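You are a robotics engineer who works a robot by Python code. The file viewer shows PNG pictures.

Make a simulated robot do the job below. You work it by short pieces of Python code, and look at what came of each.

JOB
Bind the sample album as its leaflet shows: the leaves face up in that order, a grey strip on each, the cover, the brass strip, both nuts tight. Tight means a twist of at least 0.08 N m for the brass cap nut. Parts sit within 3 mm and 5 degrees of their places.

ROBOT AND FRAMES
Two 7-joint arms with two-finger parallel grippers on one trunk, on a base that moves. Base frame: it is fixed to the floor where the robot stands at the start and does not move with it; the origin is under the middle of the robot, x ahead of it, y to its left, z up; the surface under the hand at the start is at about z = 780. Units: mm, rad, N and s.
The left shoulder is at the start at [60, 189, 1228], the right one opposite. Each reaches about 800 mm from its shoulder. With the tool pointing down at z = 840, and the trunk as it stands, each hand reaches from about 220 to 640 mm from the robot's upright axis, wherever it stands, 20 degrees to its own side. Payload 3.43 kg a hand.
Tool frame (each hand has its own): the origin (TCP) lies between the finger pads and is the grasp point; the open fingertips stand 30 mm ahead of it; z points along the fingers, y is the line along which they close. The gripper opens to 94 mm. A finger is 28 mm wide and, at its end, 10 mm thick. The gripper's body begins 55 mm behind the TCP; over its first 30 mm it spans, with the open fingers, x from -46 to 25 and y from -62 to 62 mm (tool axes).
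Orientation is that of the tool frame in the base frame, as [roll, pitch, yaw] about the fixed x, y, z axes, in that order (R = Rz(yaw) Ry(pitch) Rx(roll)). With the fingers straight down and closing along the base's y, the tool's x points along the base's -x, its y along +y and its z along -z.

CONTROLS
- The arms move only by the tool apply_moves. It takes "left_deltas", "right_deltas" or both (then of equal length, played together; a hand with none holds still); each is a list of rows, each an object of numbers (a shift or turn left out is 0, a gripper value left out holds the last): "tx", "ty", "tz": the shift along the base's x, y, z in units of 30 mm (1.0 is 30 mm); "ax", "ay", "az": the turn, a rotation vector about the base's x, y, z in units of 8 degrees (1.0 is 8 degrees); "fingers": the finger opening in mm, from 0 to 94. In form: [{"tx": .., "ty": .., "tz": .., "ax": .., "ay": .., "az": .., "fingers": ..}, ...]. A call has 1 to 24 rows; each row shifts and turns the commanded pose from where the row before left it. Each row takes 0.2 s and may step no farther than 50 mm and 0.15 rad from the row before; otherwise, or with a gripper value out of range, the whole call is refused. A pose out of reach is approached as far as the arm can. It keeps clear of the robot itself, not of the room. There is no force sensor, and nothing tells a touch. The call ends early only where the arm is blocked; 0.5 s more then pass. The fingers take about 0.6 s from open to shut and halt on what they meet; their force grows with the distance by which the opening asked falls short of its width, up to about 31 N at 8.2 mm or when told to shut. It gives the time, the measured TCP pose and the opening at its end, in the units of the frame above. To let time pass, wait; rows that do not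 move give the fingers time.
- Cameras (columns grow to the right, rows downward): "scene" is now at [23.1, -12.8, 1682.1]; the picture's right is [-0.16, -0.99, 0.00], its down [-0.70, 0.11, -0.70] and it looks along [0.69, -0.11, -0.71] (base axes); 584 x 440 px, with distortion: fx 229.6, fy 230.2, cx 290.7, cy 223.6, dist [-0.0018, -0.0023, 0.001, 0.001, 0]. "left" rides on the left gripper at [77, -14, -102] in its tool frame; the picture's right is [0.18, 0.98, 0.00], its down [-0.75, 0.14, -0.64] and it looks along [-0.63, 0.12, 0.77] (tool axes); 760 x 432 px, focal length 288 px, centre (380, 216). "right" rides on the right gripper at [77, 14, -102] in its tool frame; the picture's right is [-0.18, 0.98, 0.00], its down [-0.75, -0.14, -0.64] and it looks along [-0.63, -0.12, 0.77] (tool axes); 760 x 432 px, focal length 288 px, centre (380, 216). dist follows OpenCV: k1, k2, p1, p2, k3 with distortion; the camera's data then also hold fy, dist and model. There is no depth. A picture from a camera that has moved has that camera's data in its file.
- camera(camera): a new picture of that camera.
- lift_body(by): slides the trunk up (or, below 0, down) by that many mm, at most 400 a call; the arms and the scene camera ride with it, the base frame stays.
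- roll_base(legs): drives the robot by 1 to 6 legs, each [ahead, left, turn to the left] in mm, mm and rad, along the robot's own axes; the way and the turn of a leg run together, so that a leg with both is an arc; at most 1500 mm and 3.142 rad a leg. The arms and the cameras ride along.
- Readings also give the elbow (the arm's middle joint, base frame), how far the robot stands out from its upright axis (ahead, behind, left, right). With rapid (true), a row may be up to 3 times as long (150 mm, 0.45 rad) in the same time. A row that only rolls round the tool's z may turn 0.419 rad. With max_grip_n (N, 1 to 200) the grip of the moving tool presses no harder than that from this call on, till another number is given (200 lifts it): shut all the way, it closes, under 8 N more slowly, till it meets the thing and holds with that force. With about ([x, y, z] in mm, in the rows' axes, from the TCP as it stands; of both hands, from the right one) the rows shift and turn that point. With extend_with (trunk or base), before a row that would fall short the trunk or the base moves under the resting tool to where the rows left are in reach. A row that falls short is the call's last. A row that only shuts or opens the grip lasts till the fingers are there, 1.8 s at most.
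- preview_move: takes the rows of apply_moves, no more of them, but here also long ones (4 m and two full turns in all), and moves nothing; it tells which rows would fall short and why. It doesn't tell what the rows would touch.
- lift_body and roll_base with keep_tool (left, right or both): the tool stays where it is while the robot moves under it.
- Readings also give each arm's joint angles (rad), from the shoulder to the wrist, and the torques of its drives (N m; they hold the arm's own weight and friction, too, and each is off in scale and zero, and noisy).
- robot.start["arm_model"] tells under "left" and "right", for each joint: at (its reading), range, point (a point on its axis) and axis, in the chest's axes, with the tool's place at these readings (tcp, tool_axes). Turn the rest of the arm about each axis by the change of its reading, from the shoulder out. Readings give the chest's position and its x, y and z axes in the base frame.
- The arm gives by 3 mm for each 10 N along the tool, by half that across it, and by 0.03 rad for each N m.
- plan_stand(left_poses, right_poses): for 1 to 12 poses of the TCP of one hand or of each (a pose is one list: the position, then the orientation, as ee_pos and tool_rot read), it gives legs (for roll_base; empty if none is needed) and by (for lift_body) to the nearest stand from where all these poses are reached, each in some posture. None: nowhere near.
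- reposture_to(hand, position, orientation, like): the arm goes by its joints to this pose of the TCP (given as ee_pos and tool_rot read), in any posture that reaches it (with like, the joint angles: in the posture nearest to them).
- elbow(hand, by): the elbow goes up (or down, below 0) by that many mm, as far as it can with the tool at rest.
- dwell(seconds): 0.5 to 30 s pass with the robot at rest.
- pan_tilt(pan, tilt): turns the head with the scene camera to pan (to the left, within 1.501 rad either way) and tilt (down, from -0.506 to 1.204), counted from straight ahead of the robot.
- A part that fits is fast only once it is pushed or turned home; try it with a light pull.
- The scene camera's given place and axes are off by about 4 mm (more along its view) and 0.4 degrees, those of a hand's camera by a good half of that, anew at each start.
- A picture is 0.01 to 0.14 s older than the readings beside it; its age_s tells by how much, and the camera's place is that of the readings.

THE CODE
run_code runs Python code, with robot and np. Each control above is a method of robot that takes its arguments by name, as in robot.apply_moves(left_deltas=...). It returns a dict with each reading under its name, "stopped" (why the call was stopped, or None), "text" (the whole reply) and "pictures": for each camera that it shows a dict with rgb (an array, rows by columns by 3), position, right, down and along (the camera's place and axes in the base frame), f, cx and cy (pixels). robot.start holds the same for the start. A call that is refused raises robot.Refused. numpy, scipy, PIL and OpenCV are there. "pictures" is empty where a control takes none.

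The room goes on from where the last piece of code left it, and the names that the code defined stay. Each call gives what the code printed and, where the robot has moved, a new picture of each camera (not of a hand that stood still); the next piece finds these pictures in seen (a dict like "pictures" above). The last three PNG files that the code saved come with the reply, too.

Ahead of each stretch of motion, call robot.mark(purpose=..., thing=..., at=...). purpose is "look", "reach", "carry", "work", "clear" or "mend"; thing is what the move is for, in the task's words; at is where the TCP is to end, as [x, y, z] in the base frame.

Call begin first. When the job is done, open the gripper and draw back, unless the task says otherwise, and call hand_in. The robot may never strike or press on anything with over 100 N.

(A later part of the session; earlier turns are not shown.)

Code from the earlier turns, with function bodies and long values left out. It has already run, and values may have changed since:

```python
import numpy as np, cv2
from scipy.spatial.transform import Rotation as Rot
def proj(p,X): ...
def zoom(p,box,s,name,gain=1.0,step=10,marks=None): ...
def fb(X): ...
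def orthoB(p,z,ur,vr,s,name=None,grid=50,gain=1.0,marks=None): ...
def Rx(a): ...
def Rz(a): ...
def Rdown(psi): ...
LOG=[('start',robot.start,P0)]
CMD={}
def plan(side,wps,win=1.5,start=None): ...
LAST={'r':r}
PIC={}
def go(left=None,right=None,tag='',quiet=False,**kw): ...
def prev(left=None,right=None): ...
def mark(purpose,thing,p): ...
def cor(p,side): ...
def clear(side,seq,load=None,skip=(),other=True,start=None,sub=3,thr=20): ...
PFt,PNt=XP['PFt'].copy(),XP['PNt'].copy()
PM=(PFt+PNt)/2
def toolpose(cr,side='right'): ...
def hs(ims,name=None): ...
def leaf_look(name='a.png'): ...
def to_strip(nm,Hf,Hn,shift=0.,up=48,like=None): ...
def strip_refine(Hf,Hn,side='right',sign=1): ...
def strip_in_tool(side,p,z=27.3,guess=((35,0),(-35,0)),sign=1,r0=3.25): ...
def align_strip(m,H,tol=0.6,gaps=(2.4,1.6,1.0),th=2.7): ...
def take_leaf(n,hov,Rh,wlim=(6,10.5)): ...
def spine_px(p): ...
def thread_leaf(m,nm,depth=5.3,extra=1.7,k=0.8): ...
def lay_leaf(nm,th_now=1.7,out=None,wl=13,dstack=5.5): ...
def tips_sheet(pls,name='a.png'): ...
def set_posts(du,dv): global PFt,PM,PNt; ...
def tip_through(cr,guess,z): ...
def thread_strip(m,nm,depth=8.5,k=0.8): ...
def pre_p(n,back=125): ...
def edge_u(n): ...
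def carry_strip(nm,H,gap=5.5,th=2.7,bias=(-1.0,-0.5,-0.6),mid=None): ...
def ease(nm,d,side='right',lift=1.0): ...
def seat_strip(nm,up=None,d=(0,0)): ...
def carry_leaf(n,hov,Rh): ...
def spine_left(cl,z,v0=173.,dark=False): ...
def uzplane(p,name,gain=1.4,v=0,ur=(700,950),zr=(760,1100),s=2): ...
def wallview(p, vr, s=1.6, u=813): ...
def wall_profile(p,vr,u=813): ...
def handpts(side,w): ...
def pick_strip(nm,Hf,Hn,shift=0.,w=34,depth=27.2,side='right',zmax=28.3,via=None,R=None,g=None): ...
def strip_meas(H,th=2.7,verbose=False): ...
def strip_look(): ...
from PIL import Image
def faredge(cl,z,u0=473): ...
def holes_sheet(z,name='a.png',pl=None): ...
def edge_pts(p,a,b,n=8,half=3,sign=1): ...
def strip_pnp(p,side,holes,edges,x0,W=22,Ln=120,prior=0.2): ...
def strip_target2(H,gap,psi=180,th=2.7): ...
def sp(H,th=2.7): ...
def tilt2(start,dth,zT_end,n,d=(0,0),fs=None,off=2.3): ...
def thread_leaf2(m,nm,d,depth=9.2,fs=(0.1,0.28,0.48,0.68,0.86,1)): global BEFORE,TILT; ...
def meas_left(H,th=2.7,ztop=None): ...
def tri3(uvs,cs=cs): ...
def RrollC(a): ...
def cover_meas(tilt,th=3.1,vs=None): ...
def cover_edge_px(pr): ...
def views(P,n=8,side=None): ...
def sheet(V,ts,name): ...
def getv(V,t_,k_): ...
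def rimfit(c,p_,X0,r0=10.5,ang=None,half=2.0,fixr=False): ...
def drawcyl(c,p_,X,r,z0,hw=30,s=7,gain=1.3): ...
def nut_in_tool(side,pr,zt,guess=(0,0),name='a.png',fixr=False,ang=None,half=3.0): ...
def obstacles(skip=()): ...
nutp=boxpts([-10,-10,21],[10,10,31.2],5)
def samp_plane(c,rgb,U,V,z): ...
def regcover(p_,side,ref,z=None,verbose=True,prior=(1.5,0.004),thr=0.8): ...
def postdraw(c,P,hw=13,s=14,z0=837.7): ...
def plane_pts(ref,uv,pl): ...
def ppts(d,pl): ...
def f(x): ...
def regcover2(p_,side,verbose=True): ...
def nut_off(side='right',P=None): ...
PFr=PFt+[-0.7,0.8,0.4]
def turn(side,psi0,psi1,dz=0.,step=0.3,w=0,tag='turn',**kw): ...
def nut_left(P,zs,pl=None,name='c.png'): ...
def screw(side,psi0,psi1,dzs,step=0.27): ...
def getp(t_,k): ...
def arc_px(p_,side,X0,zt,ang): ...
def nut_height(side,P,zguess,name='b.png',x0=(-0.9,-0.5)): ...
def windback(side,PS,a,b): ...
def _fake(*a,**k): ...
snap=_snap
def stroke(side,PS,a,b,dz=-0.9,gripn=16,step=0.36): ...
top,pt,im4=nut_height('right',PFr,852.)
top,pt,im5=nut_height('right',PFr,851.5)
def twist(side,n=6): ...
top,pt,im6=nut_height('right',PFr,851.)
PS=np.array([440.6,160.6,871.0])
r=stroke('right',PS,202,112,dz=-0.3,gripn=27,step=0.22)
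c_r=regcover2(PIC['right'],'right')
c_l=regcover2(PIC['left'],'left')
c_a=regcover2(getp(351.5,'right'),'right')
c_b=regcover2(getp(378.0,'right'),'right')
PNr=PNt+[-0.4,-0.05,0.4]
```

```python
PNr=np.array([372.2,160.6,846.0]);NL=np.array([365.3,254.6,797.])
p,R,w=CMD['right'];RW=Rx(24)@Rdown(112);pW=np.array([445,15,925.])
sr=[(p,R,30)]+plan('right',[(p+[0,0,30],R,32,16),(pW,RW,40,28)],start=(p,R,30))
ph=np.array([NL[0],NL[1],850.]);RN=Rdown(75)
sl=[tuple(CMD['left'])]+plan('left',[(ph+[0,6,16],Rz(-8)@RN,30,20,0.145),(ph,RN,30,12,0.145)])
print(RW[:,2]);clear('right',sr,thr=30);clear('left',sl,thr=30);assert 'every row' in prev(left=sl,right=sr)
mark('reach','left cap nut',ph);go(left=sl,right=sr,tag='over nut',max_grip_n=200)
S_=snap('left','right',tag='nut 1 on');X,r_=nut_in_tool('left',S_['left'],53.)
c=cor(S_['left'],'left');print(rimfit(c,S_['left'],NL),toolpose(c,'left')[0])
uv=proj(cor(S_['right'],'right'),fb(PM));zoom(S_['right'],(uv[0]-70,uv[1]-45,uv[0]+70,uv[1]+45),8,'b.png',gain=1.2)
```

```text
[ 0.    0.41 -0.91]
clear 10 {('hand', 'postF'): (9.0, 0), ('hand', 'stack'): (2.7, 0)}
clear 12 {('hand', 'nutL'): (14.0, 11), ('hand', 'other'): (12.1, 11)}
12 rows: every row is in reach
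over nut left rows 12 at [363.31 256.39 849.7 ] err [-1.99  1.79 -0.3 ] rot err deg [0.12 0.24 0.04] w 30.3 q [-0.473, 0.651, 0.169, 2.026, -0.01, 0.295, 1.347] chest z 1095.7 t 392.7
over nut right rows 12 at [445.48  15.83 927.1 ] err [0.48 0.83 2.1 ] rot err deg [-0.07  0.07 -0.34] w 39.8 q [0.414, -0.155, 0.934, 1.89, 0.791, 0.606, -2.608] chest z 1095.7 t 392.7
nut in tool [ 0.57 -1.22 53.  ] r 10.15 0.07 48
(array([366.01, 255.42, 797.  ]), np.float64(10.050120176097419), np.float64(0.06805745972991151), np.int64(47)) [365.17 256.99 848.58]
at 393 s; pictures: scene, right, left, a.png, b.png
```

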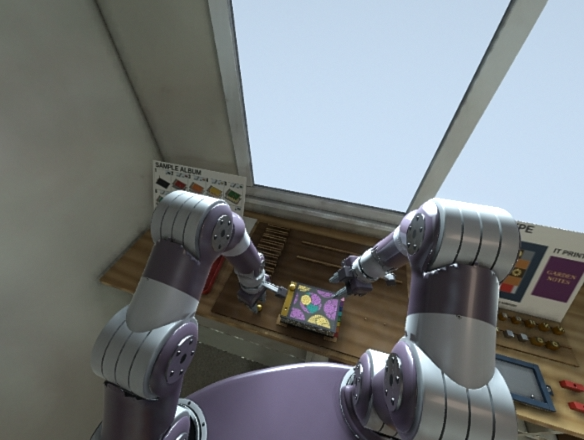

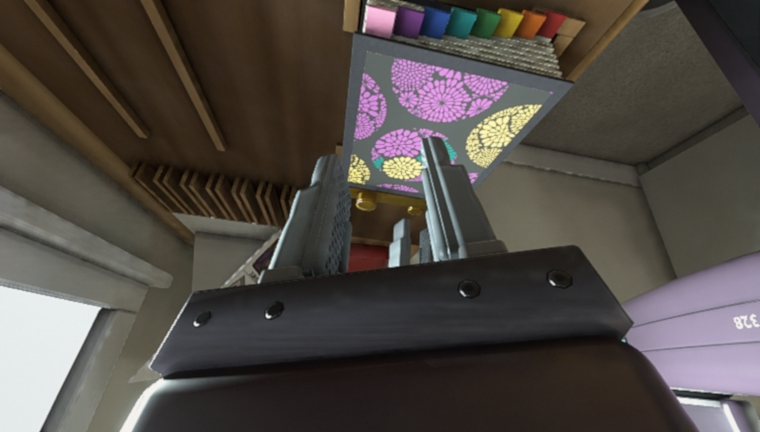

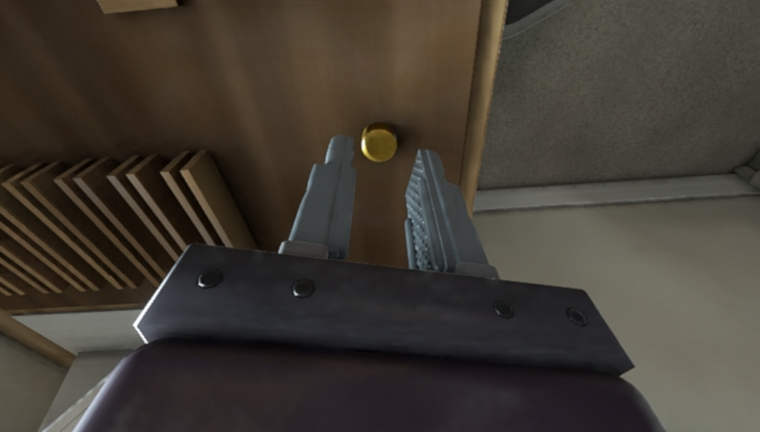

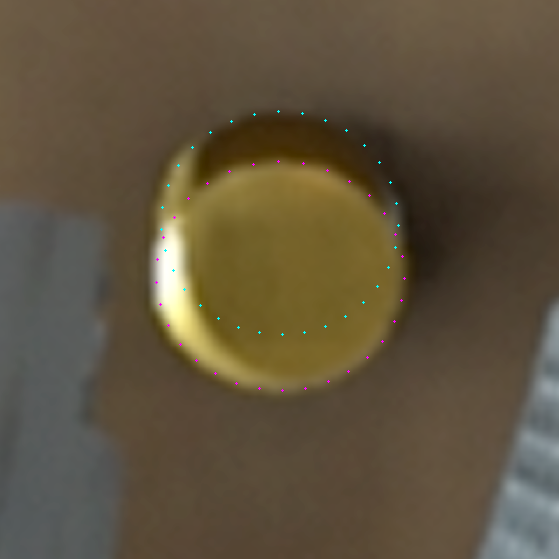

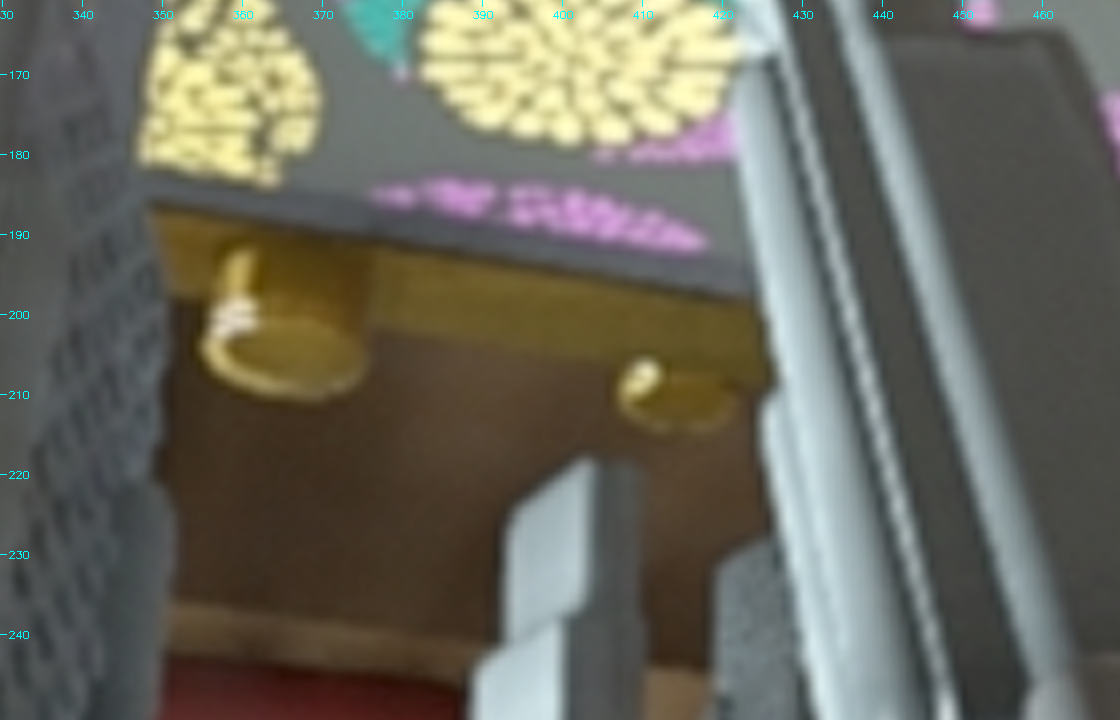

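```python
gN=np.array([365.9,254.1,819.6])
mark('reach','left cap nut',gN);r=go(left=plan('left',[(gN+[0,0,9],RN,30,15),(gN,RN,30,6)],win=1.2),tag='down');print(r['left_joint torques'])
pl=snap('left')['left'];X,r_=nut_in_tool('left',pl,21.5);c=cor(pl,'left');print(toolpose(c,'left')[0])
```

```text
down left rows 5 at [365.44 254.96 820.9 ] err [-0.46  0.86  1.3 ] rot err deg [0.12 0.24 0.04] w 30.3 q [-0.476, 0.728, 0.199, 1.984, -0.014, 0.232, 1.354] chest z 1095.7 t 394.2
[-1.09, -12.44, -7.11, -1.76, -0.11, -0.07, 0.08]
nut in tool [ 2.19 -0.33 21.5 ] r 9.9 0.06 47
[365.85 254.9  820.04]
at 394 s; pictures: scene, left, a.png
```

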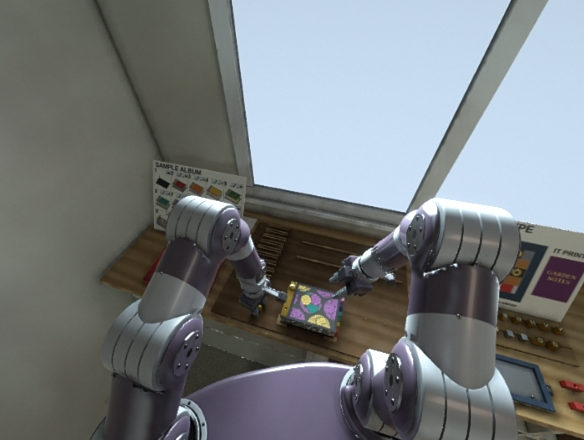

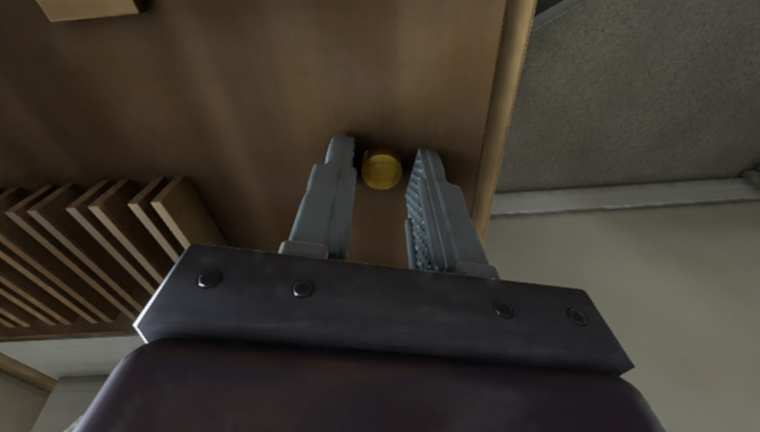

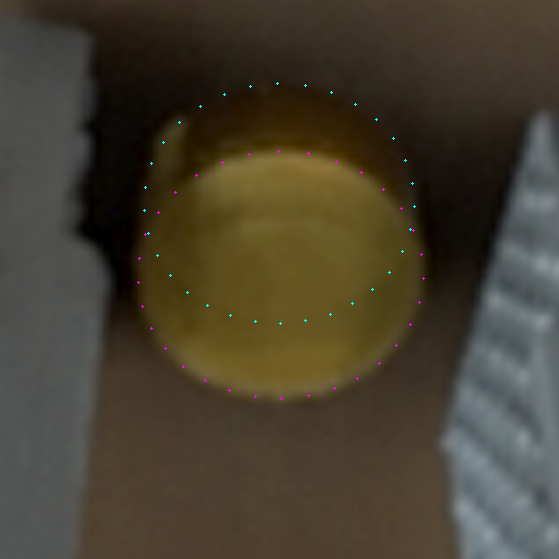

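```python
g2=gN+[-0.15,-0.7,-1.4]
r=go(left=[(g2,RN,30),(g2,RN,0)],tag='close',max_grip_n=16);print(r['left_joint torques'])
pl=snap('left')['left'];PN2=pl
X,r_=nut_in_tool('left',pl,22,ang=np.r_[np.arange(-55,56,5.),np.arange(125,236,5.)]);print(toolpose(cor(pl,'left'),'left')[0])
```

```text
close left rows 2 at [364.8  254.66 818.7 ] err [-0.95  1.26  0.5 ] rot err deg [-0.31  0.18  0.04] w 19.0 q [-0.475, 0.731, 0.201, 1.981, 0.019, 0.23, 1.319] chest z 1095.7 t 395.0
[-0.11, -11.63, -6.57, -1.23, -0.07, 0.08, 0.04]
nut in tool [-0.8   0.42 22.  ] r 10.05 0.07 33
[365.87 254.75 818.4 ]
at 395 s; pictures: scene, left, a.png
```

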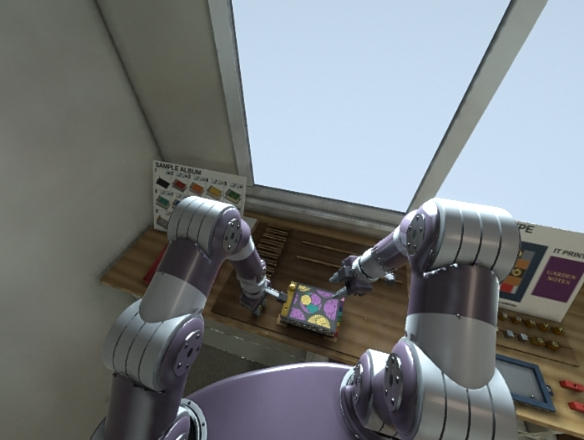

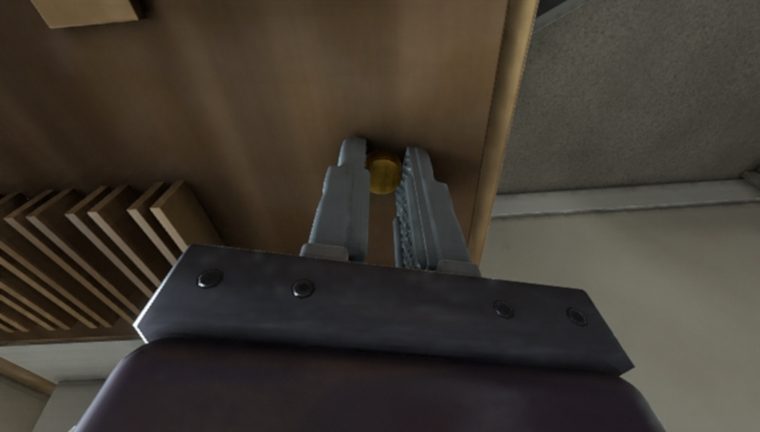

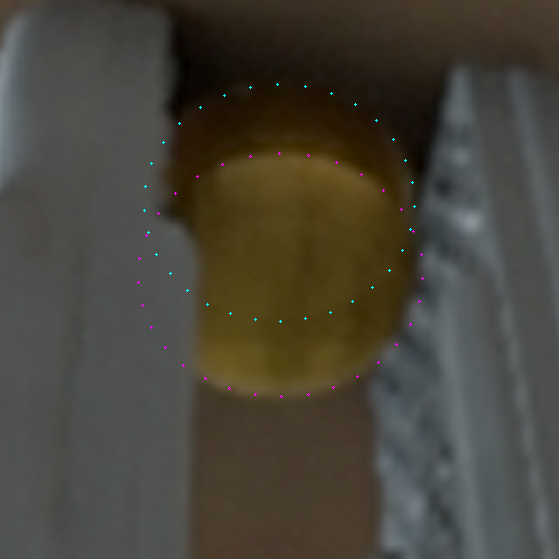

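```python
NT=np.array([-0.5,0.35,21.5]);_ob4=obstacles
def obstacles(skip=()):
    O=_ob4(skip);O.pop('nutL',None);O.pop('nutR',None);O['nut1']=([432,150,838],[453,171,852]);return O
RP=Rdown(140);pH=PNt+[0,0,4.5]-RP@(NT+[0,0,10])+[0.5,-0.3,-0.5];p,R,w=CMD['left']
s=plan('left',[(p+[0,-3,26],R,0,14),([368,215,884],Rdown(105),0,24,0.147),(pH+[0,4,10],Rdown(136),0,22,0.147),(pH,RP,0,6,0.147)])
o=clear('left',s,nutp,thr=25);assert 'every row' in prev(left=s) and all(v[0]>3 for k,v in o.items() if v[1]>1)
sw=[(pH+[0,0,-10],Rdown(a),20) for a in np.linspace(140,-182,24)];clear('left',sw,start=sw[0],thr=40)
mark('carry','left cap nut',pH);r=go(left=s,tag='nut hover');r0=r;print(r['left_joint torques'])
d=nut_off('left',PNr);c=regcover2(PIC['left'],'left')
hs([orthoB(c,838.9,(PNr[0]-35,PNr[0]+45),(PNr[1]-40,PNr[1]+30),8,None,grid=10,gain=1.3,marks=[PNr]),zoom(PIC['right'],(390,170,470,250),8,None,gain=1.2)],'a.png')
```

```text
clear 13 {('hand', 'board'): (4.3, 0), ('hand', 'bench'): (9.8, 0), ('hand', 'postN'): (5.1, 12), ('hand', 'stack'): (13.1, 12), ('load', 'board'): (3.1, 0), ('load', 'bench'): (8.6, 0), ('load', 'postN'): (3.9, 12), ('load', 'stack'): (11.9, 12)}
13 rows: every row is in reach
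clear 24 {('hand', 'postN'): (5.4, 6), ('hand', 'stack'): (3.1, 23), ('hand', 'nut1'): (33.6, 1), ('hand', 'other'): (39.1, 4)}
nut hover left rows 13 at [373.66 163.16 881.2 ] err [0.11 2.89 0.12] rot err deg [ 0.11 -0.1  -0.28] w 19.2 q [-0.726, 0.616, 0.138, 1.95, -0.002, 0.438, 2.723] chest z 1095.7 t 397.9
[-0.26, -12.15, -7.5, -2.32, 0.03, -0.05, -0.04]
regcover2 29 [-1.52 -0.05  0.67] [0.02 0.01 0.06] rms 0.12
nut bottom - tip [1.16 1.7  3.87] axis lean deg [0.04 0.07]
regcover2 29 [-1.52 -0.05  0.67] [0.02 0.01 0.06] rms 0.12
at 398 s; pictures: scene, left, a.png
```

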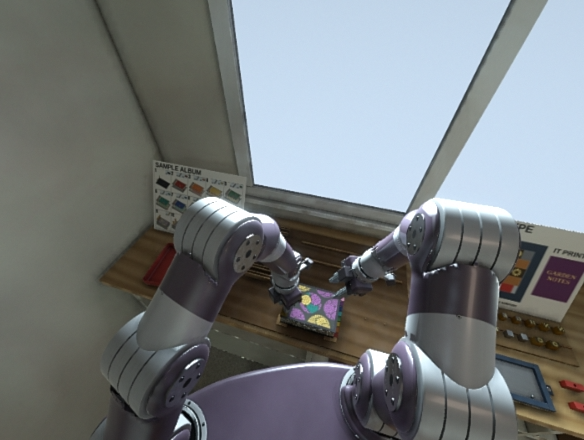

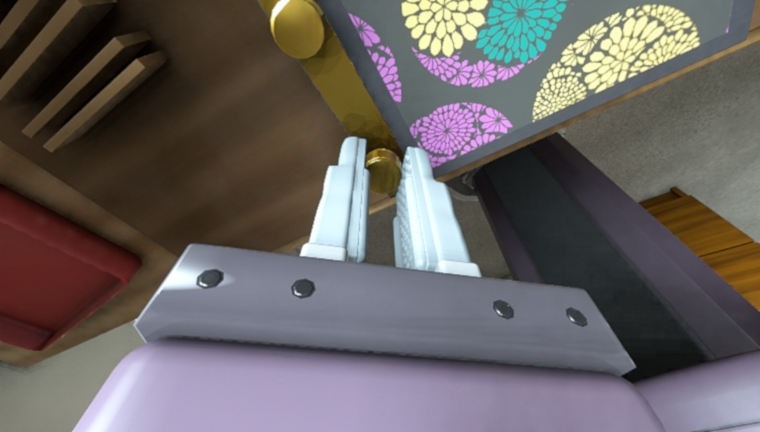

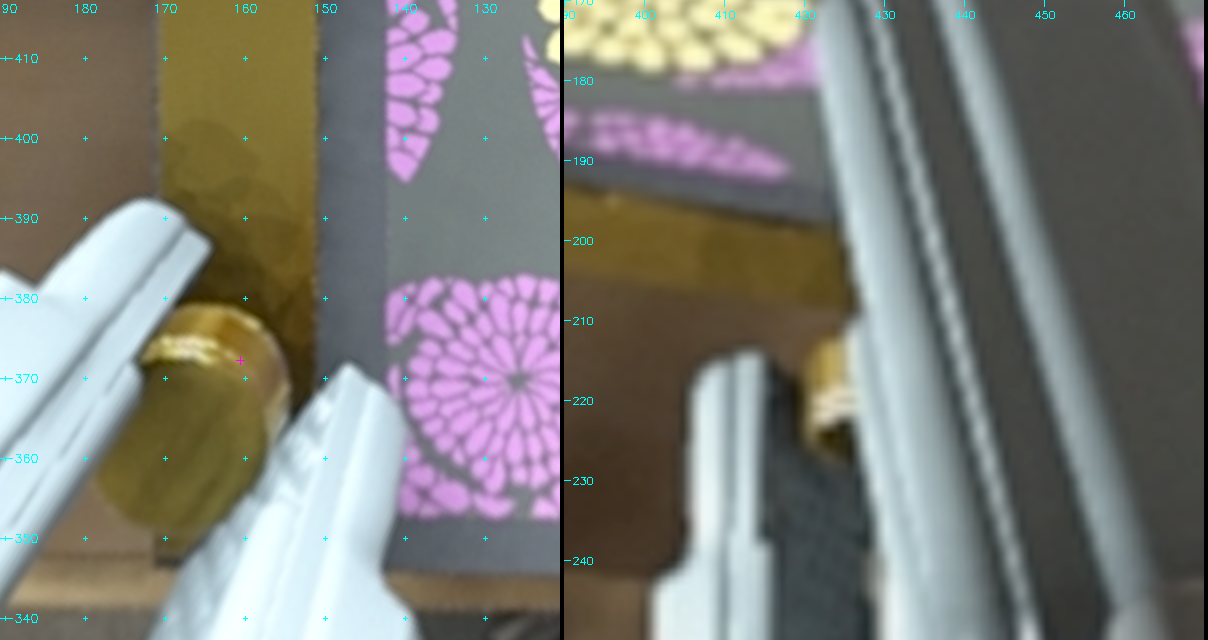

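```python
p,R,w=CMD['left'];p2=p+[-1.0,-1.45,-2.0];mark('carry','left cap nut',p2)
r=go(left=plan('left',[(p2,R,w,1.5)],win=1.0));print(r['left_joint torques']);d=nut_off('left',PNr)
```

```text
left rows 3 at [370.84 160.71 878.7 ] err [-1.71  1.89 -0.38] rot err deg [ 0.19 -0.01 -0.39] w 19.2 q [-0.733, 0.618, 0.143, 1.953, -0.002, 0.429, 2.728] chest z 1095.7 t 398.7
[-0.88, -12.6, -7.6, -2.28, 0.0, -0.05, -0.04]
regcover2 27 [-0.42 -0.22  2.13] [ 0.01 -0.    0.18] rms 0.13
nut bottom - tip [-0.99 -0.03  1.46] axis lean deg [-0.14  0.08]
at 399 s; pictures: scene
```

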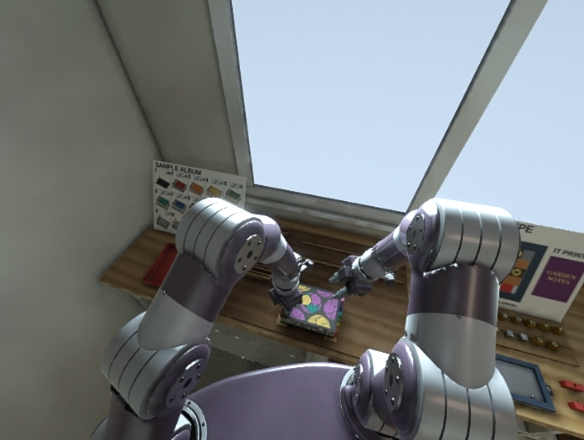

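```python
r0=LAST['r'];p,R,w=CMD['left'];p2=p+[0.75,0,-5.2];mark('work','left cap nut (set on the near post)',p2)
r=go(left=[(p+[0.6,0,-0.3],R,w),(p+[0.75,0,-1.4],R,w),(p+[0.75,0,-3.2],R,w),(p2,R,w)],tag='set on');print(np.array(r['left_joint torques'])-r0['left_joint torques']);d=nut_off('left',PNr)
top,pt,imL0=nut_height('left',PNr,854.);Image.fromarray(imL0).save('a.png')
```

```text
set on left rows 4 at [371.76 159.48 878.7 ] err [-1.54  0.66  4.82] rot err deg [ 0.23 -0.05 -0.28] w 19.2 q [-0.735, 0.625, 0.141, 1.946, -0.007, 0.431, 2.737] chest z 1095.8 t 399.7
[-0.56  2.47  1.48  0.51  0.07 -0.1   0.07]
regcover2 29 [-1.89 -0.67  1.12] [0.01 0.01 0.14] rms 0.16
nut bottom - tip [-0.04 -1.29  0.38] axis lean deg [0.04 0.15]
nut top z 855.57 side 1.25 fit 0.48 tcp [372.75 159.17 877.89] post in tool [-1.31 -0.69 22.32]
at 400 s; pictures: scene, a.png
```

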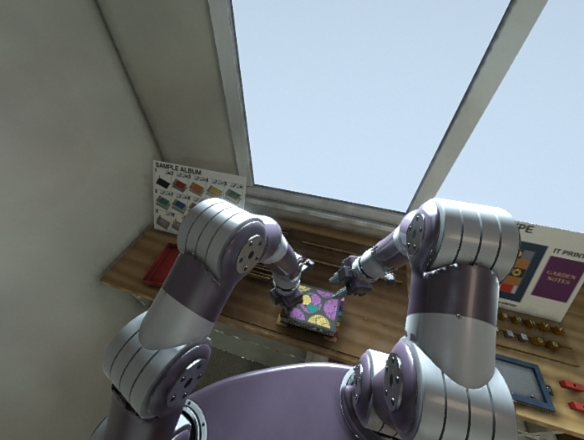

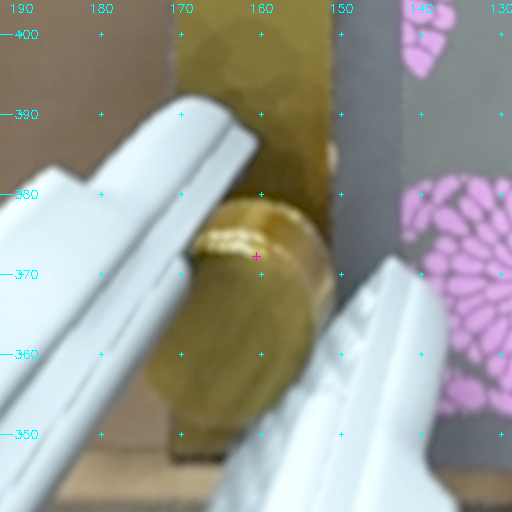

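```python
p,R,w=CMD['left'];mark('mend','left cap nut (resting on the tip)',p+[0,1.1,0.5])
r=go(left=[(p+np.array(d_),R,w) for d_ in ([0,0.3,2.6],[0,0.9,3.8],[0,1.3,3.4],[0,1.3,2.0],[0,1.2,0.4])],tag='ease');print(np.array(r['left_joint torques'])-r0['left_joint torques']);d=nut_off('left',PNr)
```

```text
ease left rows 5 at [372.4  160.23 874.9 ] err [-0.9   0.21  0.62] rot err deg [ 0.11 -0.1  -0.39] w 18.8 q [-0.731, 0.627, 0.147, 1.948, 0.0, 0.421, 2.724] chest z 1095.7 t 400.9
[ 0.36  1.77  0.74  0.17 -0.08  0.17  0.11]
regcover2 28 [-1.37 -1.51  0.99] [0.01 0.01 0.08] rms 0.17
nut bottom - tip [-0.15 -0.38 -2.51] axis lean deg [0.03 0.03]
at 401 s; pictures: scene
```

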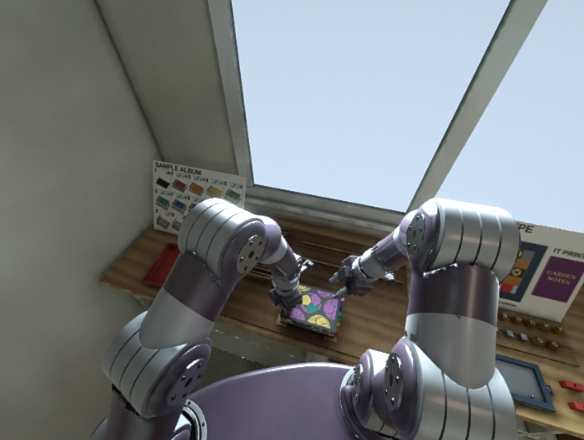

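```python
top0,pt,imL0=nut_height('left',PNr,853.5)
p,R,w=CMD['left'];p2=p+[0,0.1,-1.8];n=17
s=[(p2,Rdown(x),0) for x in np.linspace(132,-181,n)];assert 'every row' in prev(left=s)
mark('work','left cap nut (screw down)',p2);r=go(left=s,tag='turn');print(r['left_joint torques'],np.array(r['left_joint torques'])-r0['left_joint torques'])
d=nut_off('left',PNr);zoom(PIC['left'],(310,90,450,230),5,'a.png',gain=1.2)
```

```text
nut top z 853.73 side 0.83 fit 0.28 tcp [372.64 160.14 874.98] post in tool [-0.63 -0.05 21.26]
17 rows: every row is in reach
turn left rows 17 at [371.61 161.18 873.1 ] err [-1.69  1.07  0.62] rot err deg [ 0.32  0.22 -0.14] w 18.7 q [-0.733, 0.579, 0.246, 1.881, -0.01, 0.438, -2.864] chest z 1095.7 t 404.7
[-1.58, -11.24, -6.77, -2.2, 0.26, -0.39, 0.07] [-0.7   1.36  0.83  0.08  0.26 -0.34  0.11]
regcover2 101 [0.38 1.67 0.34] [0.04 0.22 2.31] rms 0.15
nut bottom - tip [-0.37 -0.67 -3.9 ] axis lean deg [-0.48  0.3 ]
at 405 s; pictures: scene, left, a.png
```

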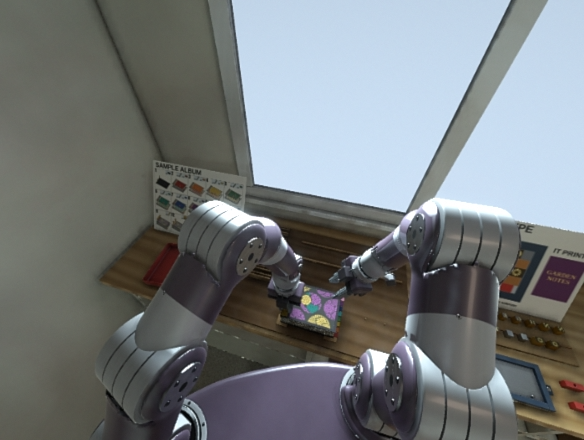

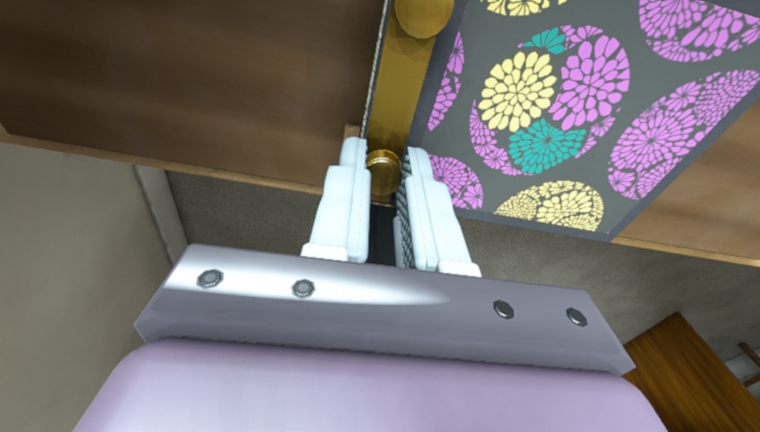

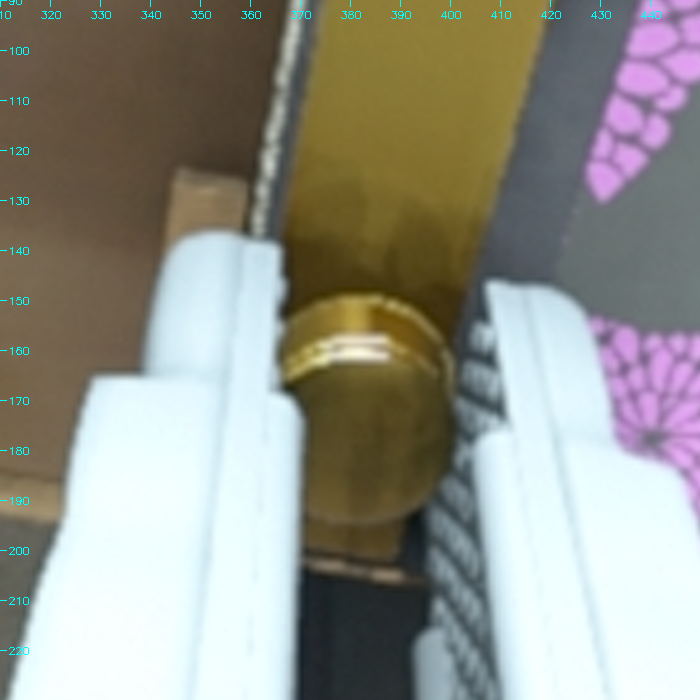

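```python
pa=getp(392.7,'right');pb=PIC['right']
hs([zoom(q,(320,0,620,240),2.6,None,gain=1.2,step=20) for q in (pa,pb)],'a.png')
for q in (pa,pb):
    try: regcover2(q,'right')
    except Exception as e: print(e)
c=cor(PIC['left'],'left');print(np.degrees(Rot.from_matrix(toolpose(c,'left')[1]@CMD['left'][1].T).as_rotvec()))
orthoB(c,837,(320,500),(-30,200),4,'b.png',grid=20,gain=1.2)
```

```text
regcover2 114 [ 0.75 -0.11 -0.91] [ 0.11 -0.1   0.27] rms 0.12
regcover2 114 [ 0.53  0.02 -0.97] [ 0.12 -0.07  0.16] rms 0.11
[ 0.37  0.25 -0.2 ]
at 405 s; pictures: a.png, b.png
```

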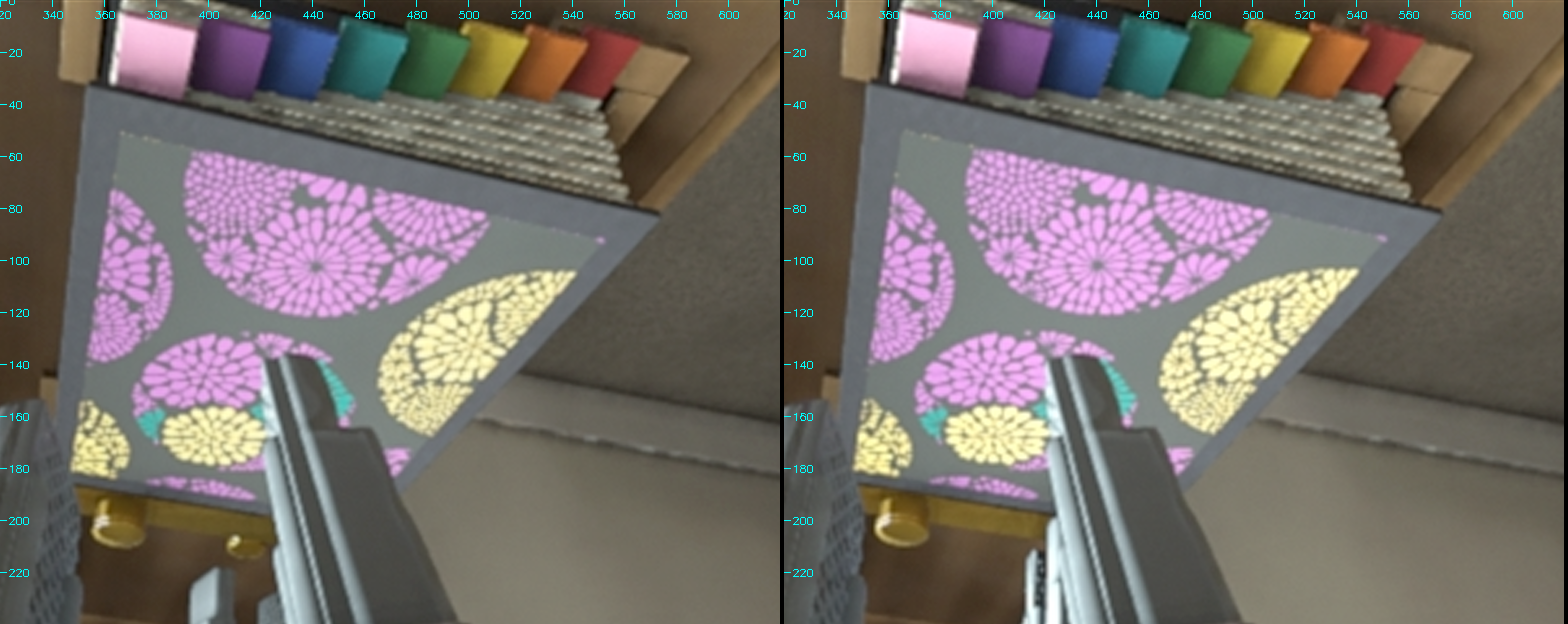

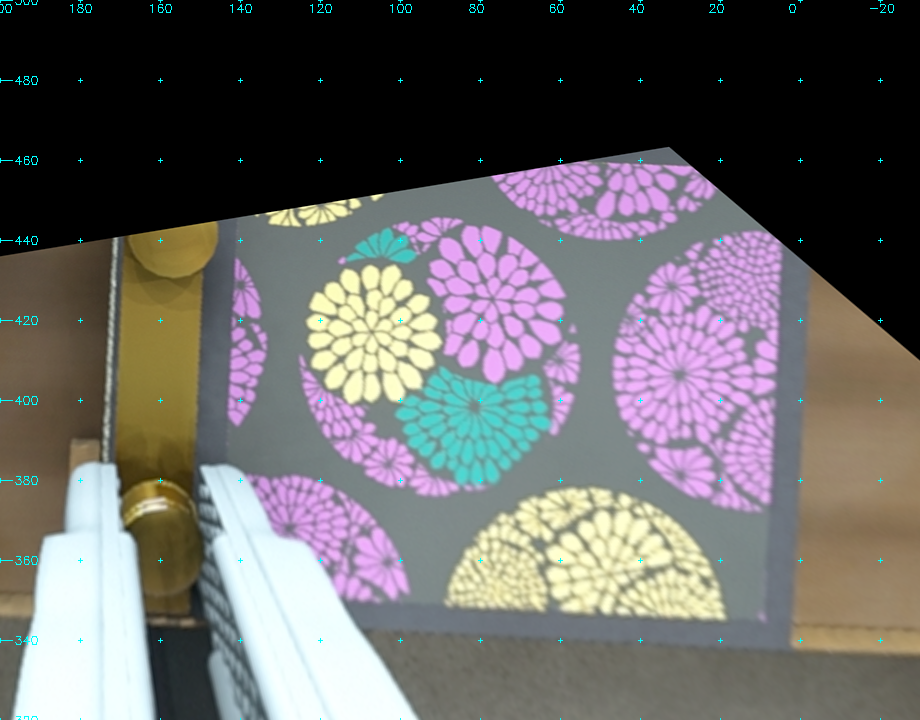

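```python
PL=np.array([373.0,160.2,873.4]);mark('work','left cap nut (screw down)',PL);r=windback('left',PL,-181,140);print(r['left_joint torques'])
top,pt,imL1=nut_height('left',PNr,853.);hs([imL0,imL1],'a.png')
```

```text
wind back left rows 15 at [371.2 161.1 873. ] err [-1.8  0.9 -0.4] rot err deg [0.   0.15 0.18] w 27.9 q [-0.731, 0.534, 0.328, 1.84, -0.002, 0.442, 2.735] chest z 1095.7 t 408.6
[-0.12, -11.64, -8.04, -2.57, 0.06, 0.06, -0.02]
nut top z 852.57 side 0.98 fit 0.13 tcp [371.79 159.97 872.93] post in tool [-0.08 -0.75 20.36]
at 409 s; pictures: scene, left, a.png
```

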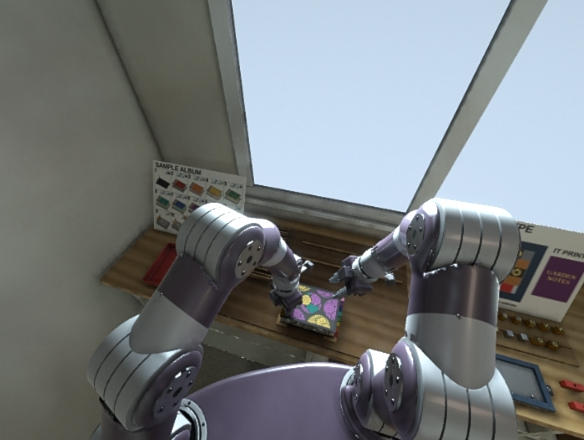

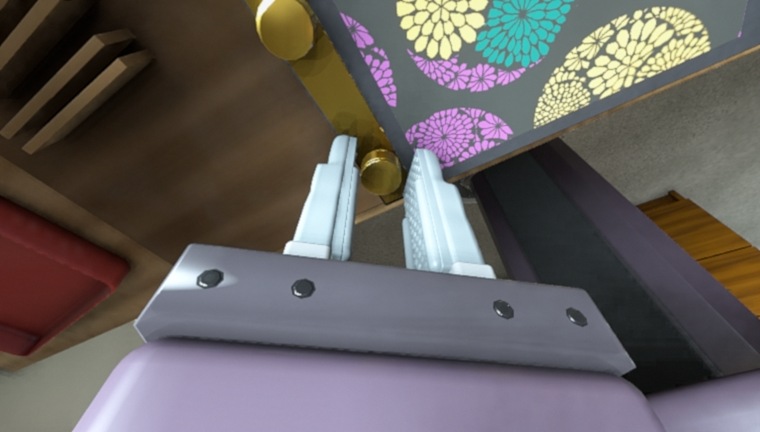

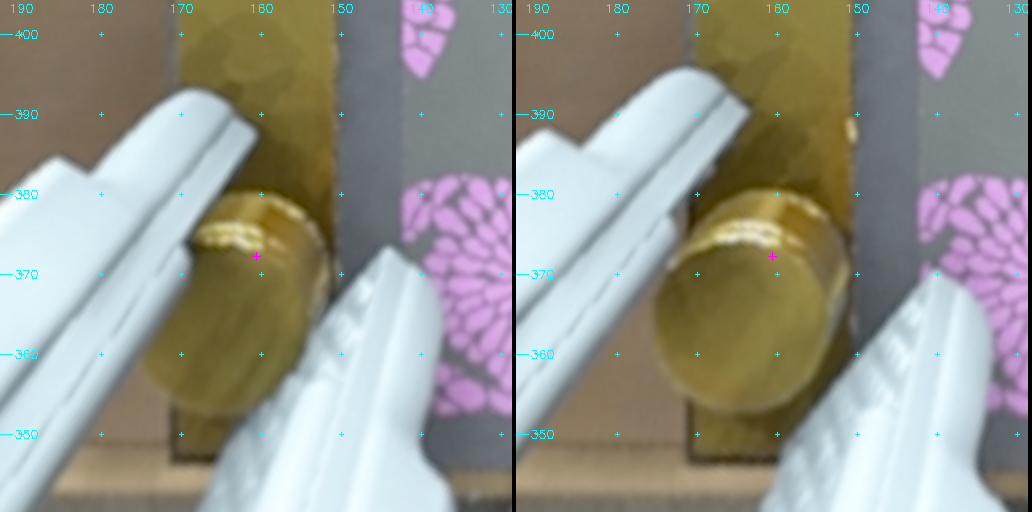

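```python
tops=[852.57];imsL=[imL1]
for k in range(2):
    PL=np.array([373.0,160.0,tops[-1]+21.2]);r=stroke('left',PL,140,-181,dz=-0.9)
    r=windback('left',PL+[0,0,-0.6],-181,140)
    top,pt,im=nut_height('left',PNr,tops[-1]-0.6);tops.append(top);imsL.append(im)
    if top>tops[-2]-0.2: break
print(tops);hs(imsL,'a.png')
```

```text
turn left rows 17 at [371.65 161.09 873.4 ] err [-1.35  1.09  0.53] rot err deg [-0.03  0.29 -0.03] w 18.9 q [-0.731, 0.529, 0.361, 1.817, 0.002, 0.44, -2.875] chest z 1099.0 t 413.1
torques [-0.97, -12.9, -8.3, -2.73, 0.11, -0.18, 0.0] change [ 0.23 -0.04  0.14 -0.12 -0.01  0.11 -0.02]
wind back left rows 15 at [372.81 160.98 873.5 ] err [-0.19  0.98  0.33] rot err deg [-0.2   0.17  0.18] w 27.8 q [-0.726, 0.497, 0.415, 1.784, 0.012, 0.447, 2.717] chest z 1099.0 t 416.8
nut top z 852.25 side 0.95 fit 0.2 tcp [372.22 161.15 873.51] post in tool [ 0.3   0.35 21.27]
turn left rows 17 at [372.32 160.86 873.  ] err [-0.68  0.86  0.45] rot err deg [ 0.21  0.11 -0.03] w 19.2 q [-0.731, 0.475, 0.459, 1.756, -0.003, 0.454, -2.869] chest z 1098.9 t 421.4
torques [-0.61, -12.21, -7.93, -1.72, -0.05, 0.22, 0.01] change [-0.39  0.47  0.12  0.49  0.15  0.28 -0.07]
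wind back left rows 15 at [371.85 159.52 872.4 ] err [-1.15 -0.48 -0.45] rot err deg [0.03 0.27 0.18] w 28.5 q [-0.731, 0.487, 0.461, 1.751, 0.0, 0.447, 2.733] chest z 1102.4 t 425.1
nut top z 851.56 side 0.73 fit 0.12 tcp [372.43 159.99 872.44] post in tool [-0.52 -0.35 20.87]
[852.57, np.float64(852.2479584085472), np.float64(851.5645284487581)]
at 425 s; pictures: scene, a.png
```

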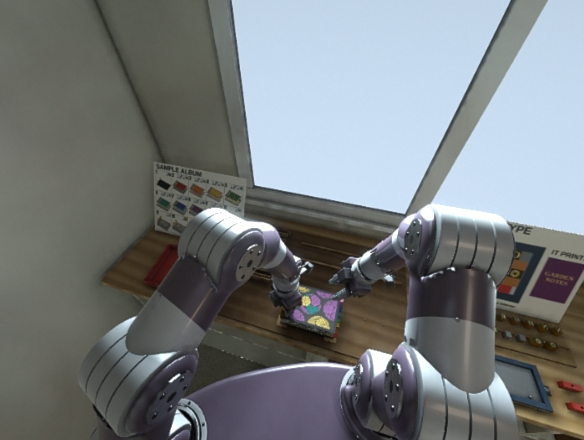

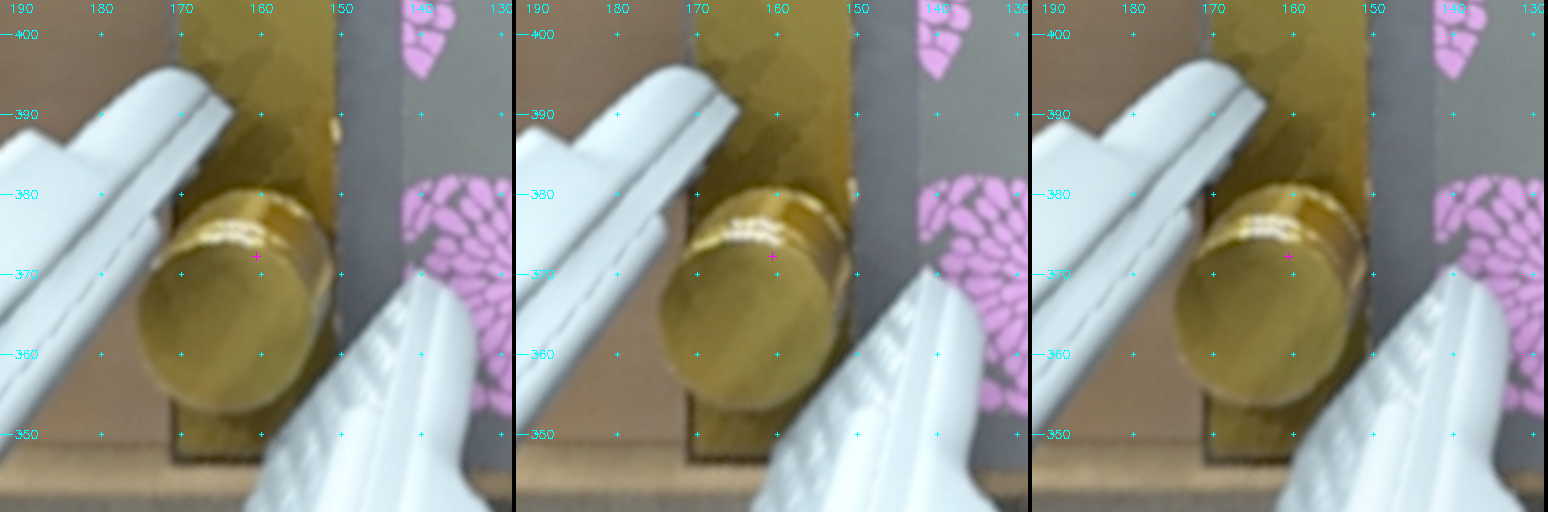

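```python
PL=np.array([373.0,160.1,872.6]);r=stroke('left',PL,140,-181,dz=-0.8,gripn=27)
freeL=[l[1]['left_joint torques'][6] for l in LOG if 'left_joint torques' in l[1] and 100<l[1]['time_s']<398];print(np.mean(freeL),np.std(freeL))
```

```text
turn left rows 17 at [371.85 159.75 871.9 ] err [-1.15 -0.35  0.1 ] rot err deg [0.21 0.34 0.09] w 19.3 q [-0.733, 0.471, 0.492, 1.728, -0.009, 0.452, -2.862] chest z 1102.3 t 429.7
torques [-1.14, -11.09, -7.49, -2.18, 0.11, -0.05, 0.01] change [-0.36  1.19  1.03  0.93  0.14  0.51  0.01]
0.030724637681159423 0.029158181320380793
at 430 s; pictures: scene, left
```

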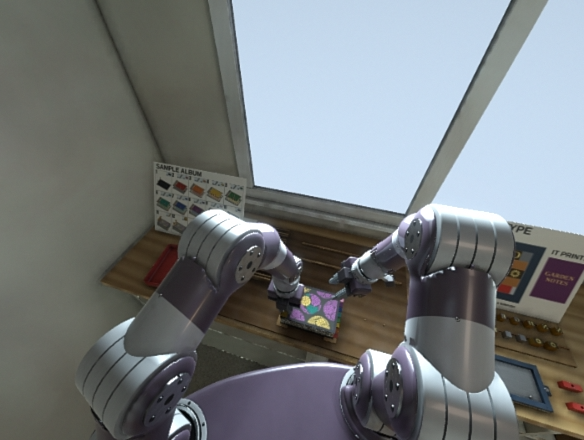

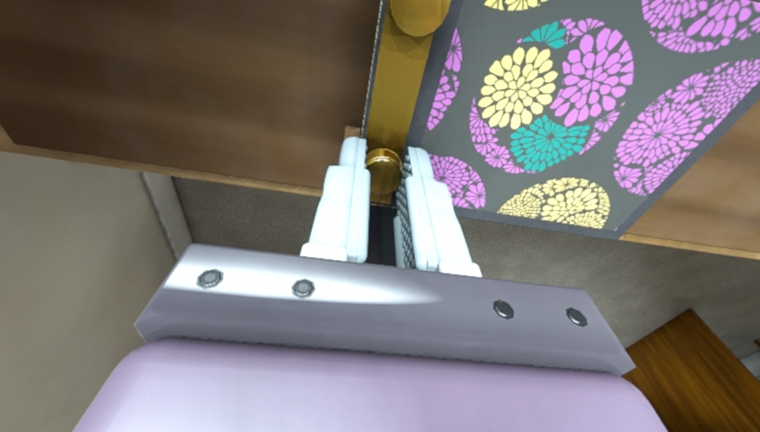

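```python
PL=np.array([373.0,160.1,872.0]);r=windback('left',PL,-181,140)
top,pt,im=nut_height('left',PNr,851.);tops.append(top);imsL.append(im);hs(imsL[-3:],'a.png')
r=stroke('left',PL,140,-181,dz=-0.6,gripn=27);T=twist('left',1)
```

```text
wind back left rows 15 at [372.38 159.56 872.9 ] err [-0.62 -0.54  0.9 ] rot err deg [0.08 0.23 0.53] w 27.8 q [-0.731, 0.459, 0.511, 1.712, 0.0, 0.464, 2.74] chest z 1102.3 t 433.4
nut top z 850.46 side 0.98 fit 0.13 tcp [372.48 159.68 872.29] post in tool [-0.73 -0.6  21.83]
turn left rows 17 at [370.72 161.65 872.  ] err [-2.28  1.55  0.6 ] rot err deg [0.09 0.17 0.43] w 18.4 q [-0.73, 0.449, 0.532, 1.702, 0.0, 0.461, -2.868] chest z 1102.3 t 438.6
torques [-0.34, -11.81, -8.18, -2.25, -0.2, 0.13, -0.12] change [ 0.39 -0.14 -0.27  0.16 -0.14  0.05 -0.18]
j7 [-0.06] mean [ -0.52 -12.26  -8.34  -2.53  -0.19   0.15  -0.06] w 18.4
at 439 s; pictures: scene, a.png
```

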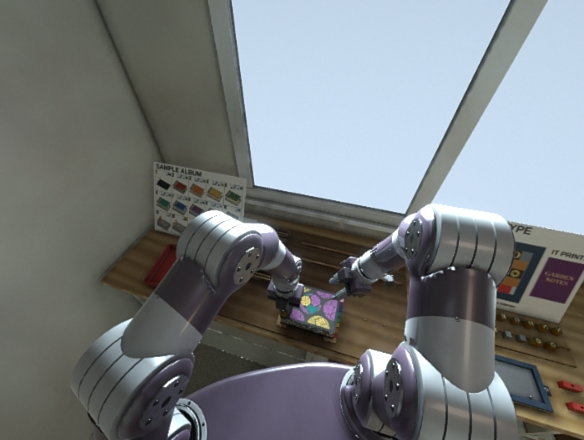

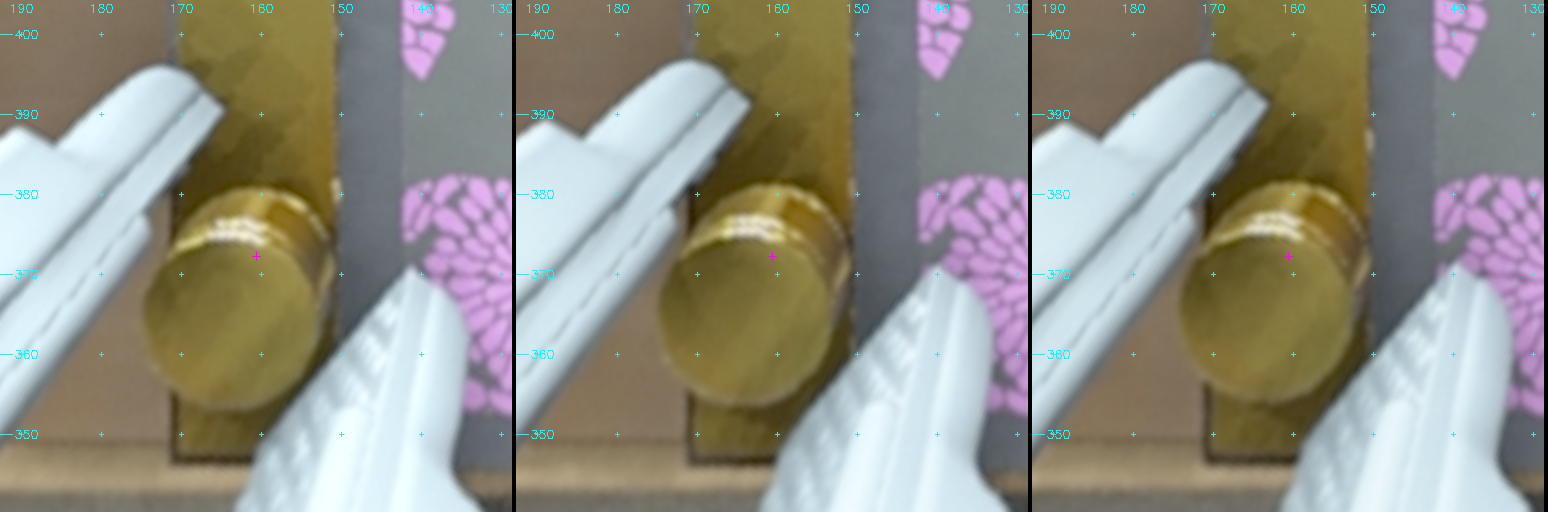

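```python
PL=np.array([372.6,160.3,871.7]);r=windback('left',PL,-181,-60);z0=r['left_joint torques'][6]
pl=snap('left')['left'];X,r_=nut_in_tool('left',pl,21.5,ang=np.arange(100,261,5.),fixr=True,name='b.png')
r=stroke('left',PL,-60,-175,dz=-0.2,gripn=31,step=0.22);T=twist('left',1);print('unloaded',z0)
```

```text
wind back left rows 7 at [371.05 160.25 871.  ] err [-1.55 -0.05 -0.7 ] rot err deg [-0.03  0.29  0.32] w 28.5 q [-0.73, 0.447, 0.541, 1.696, 0.003, 0.461, -0.759] chest z 1102.3 t 441.2
nut in tool [-0.49  0.97 21.5 ] r 9.95 0.18 33
turn left rows 10 at [371.19 160.21 871.  ] err [-1.41 -0.09 -0.5 ] rot err deg [0.13 0.24 0.27] w 18.5 q [-0.73, 0.445, 0.545, 1.693, 0.002, 0.464, -2.765] chest z 1102.4 t 444.2
torques [-0.35, -11.08, -7.62, -2.38, -0.15, 0.09, -0.03] change [ 0.47  1.    0.7   0.2  -0.06  0.1   0.  ]
j7 [0.04] mean [ -0.42 -10.98  -7.64  -1.92  -0.17   0.08   0.04] w 18.5
unloaded 0.02
at 445 s; pictures: scene, left, b.png
```

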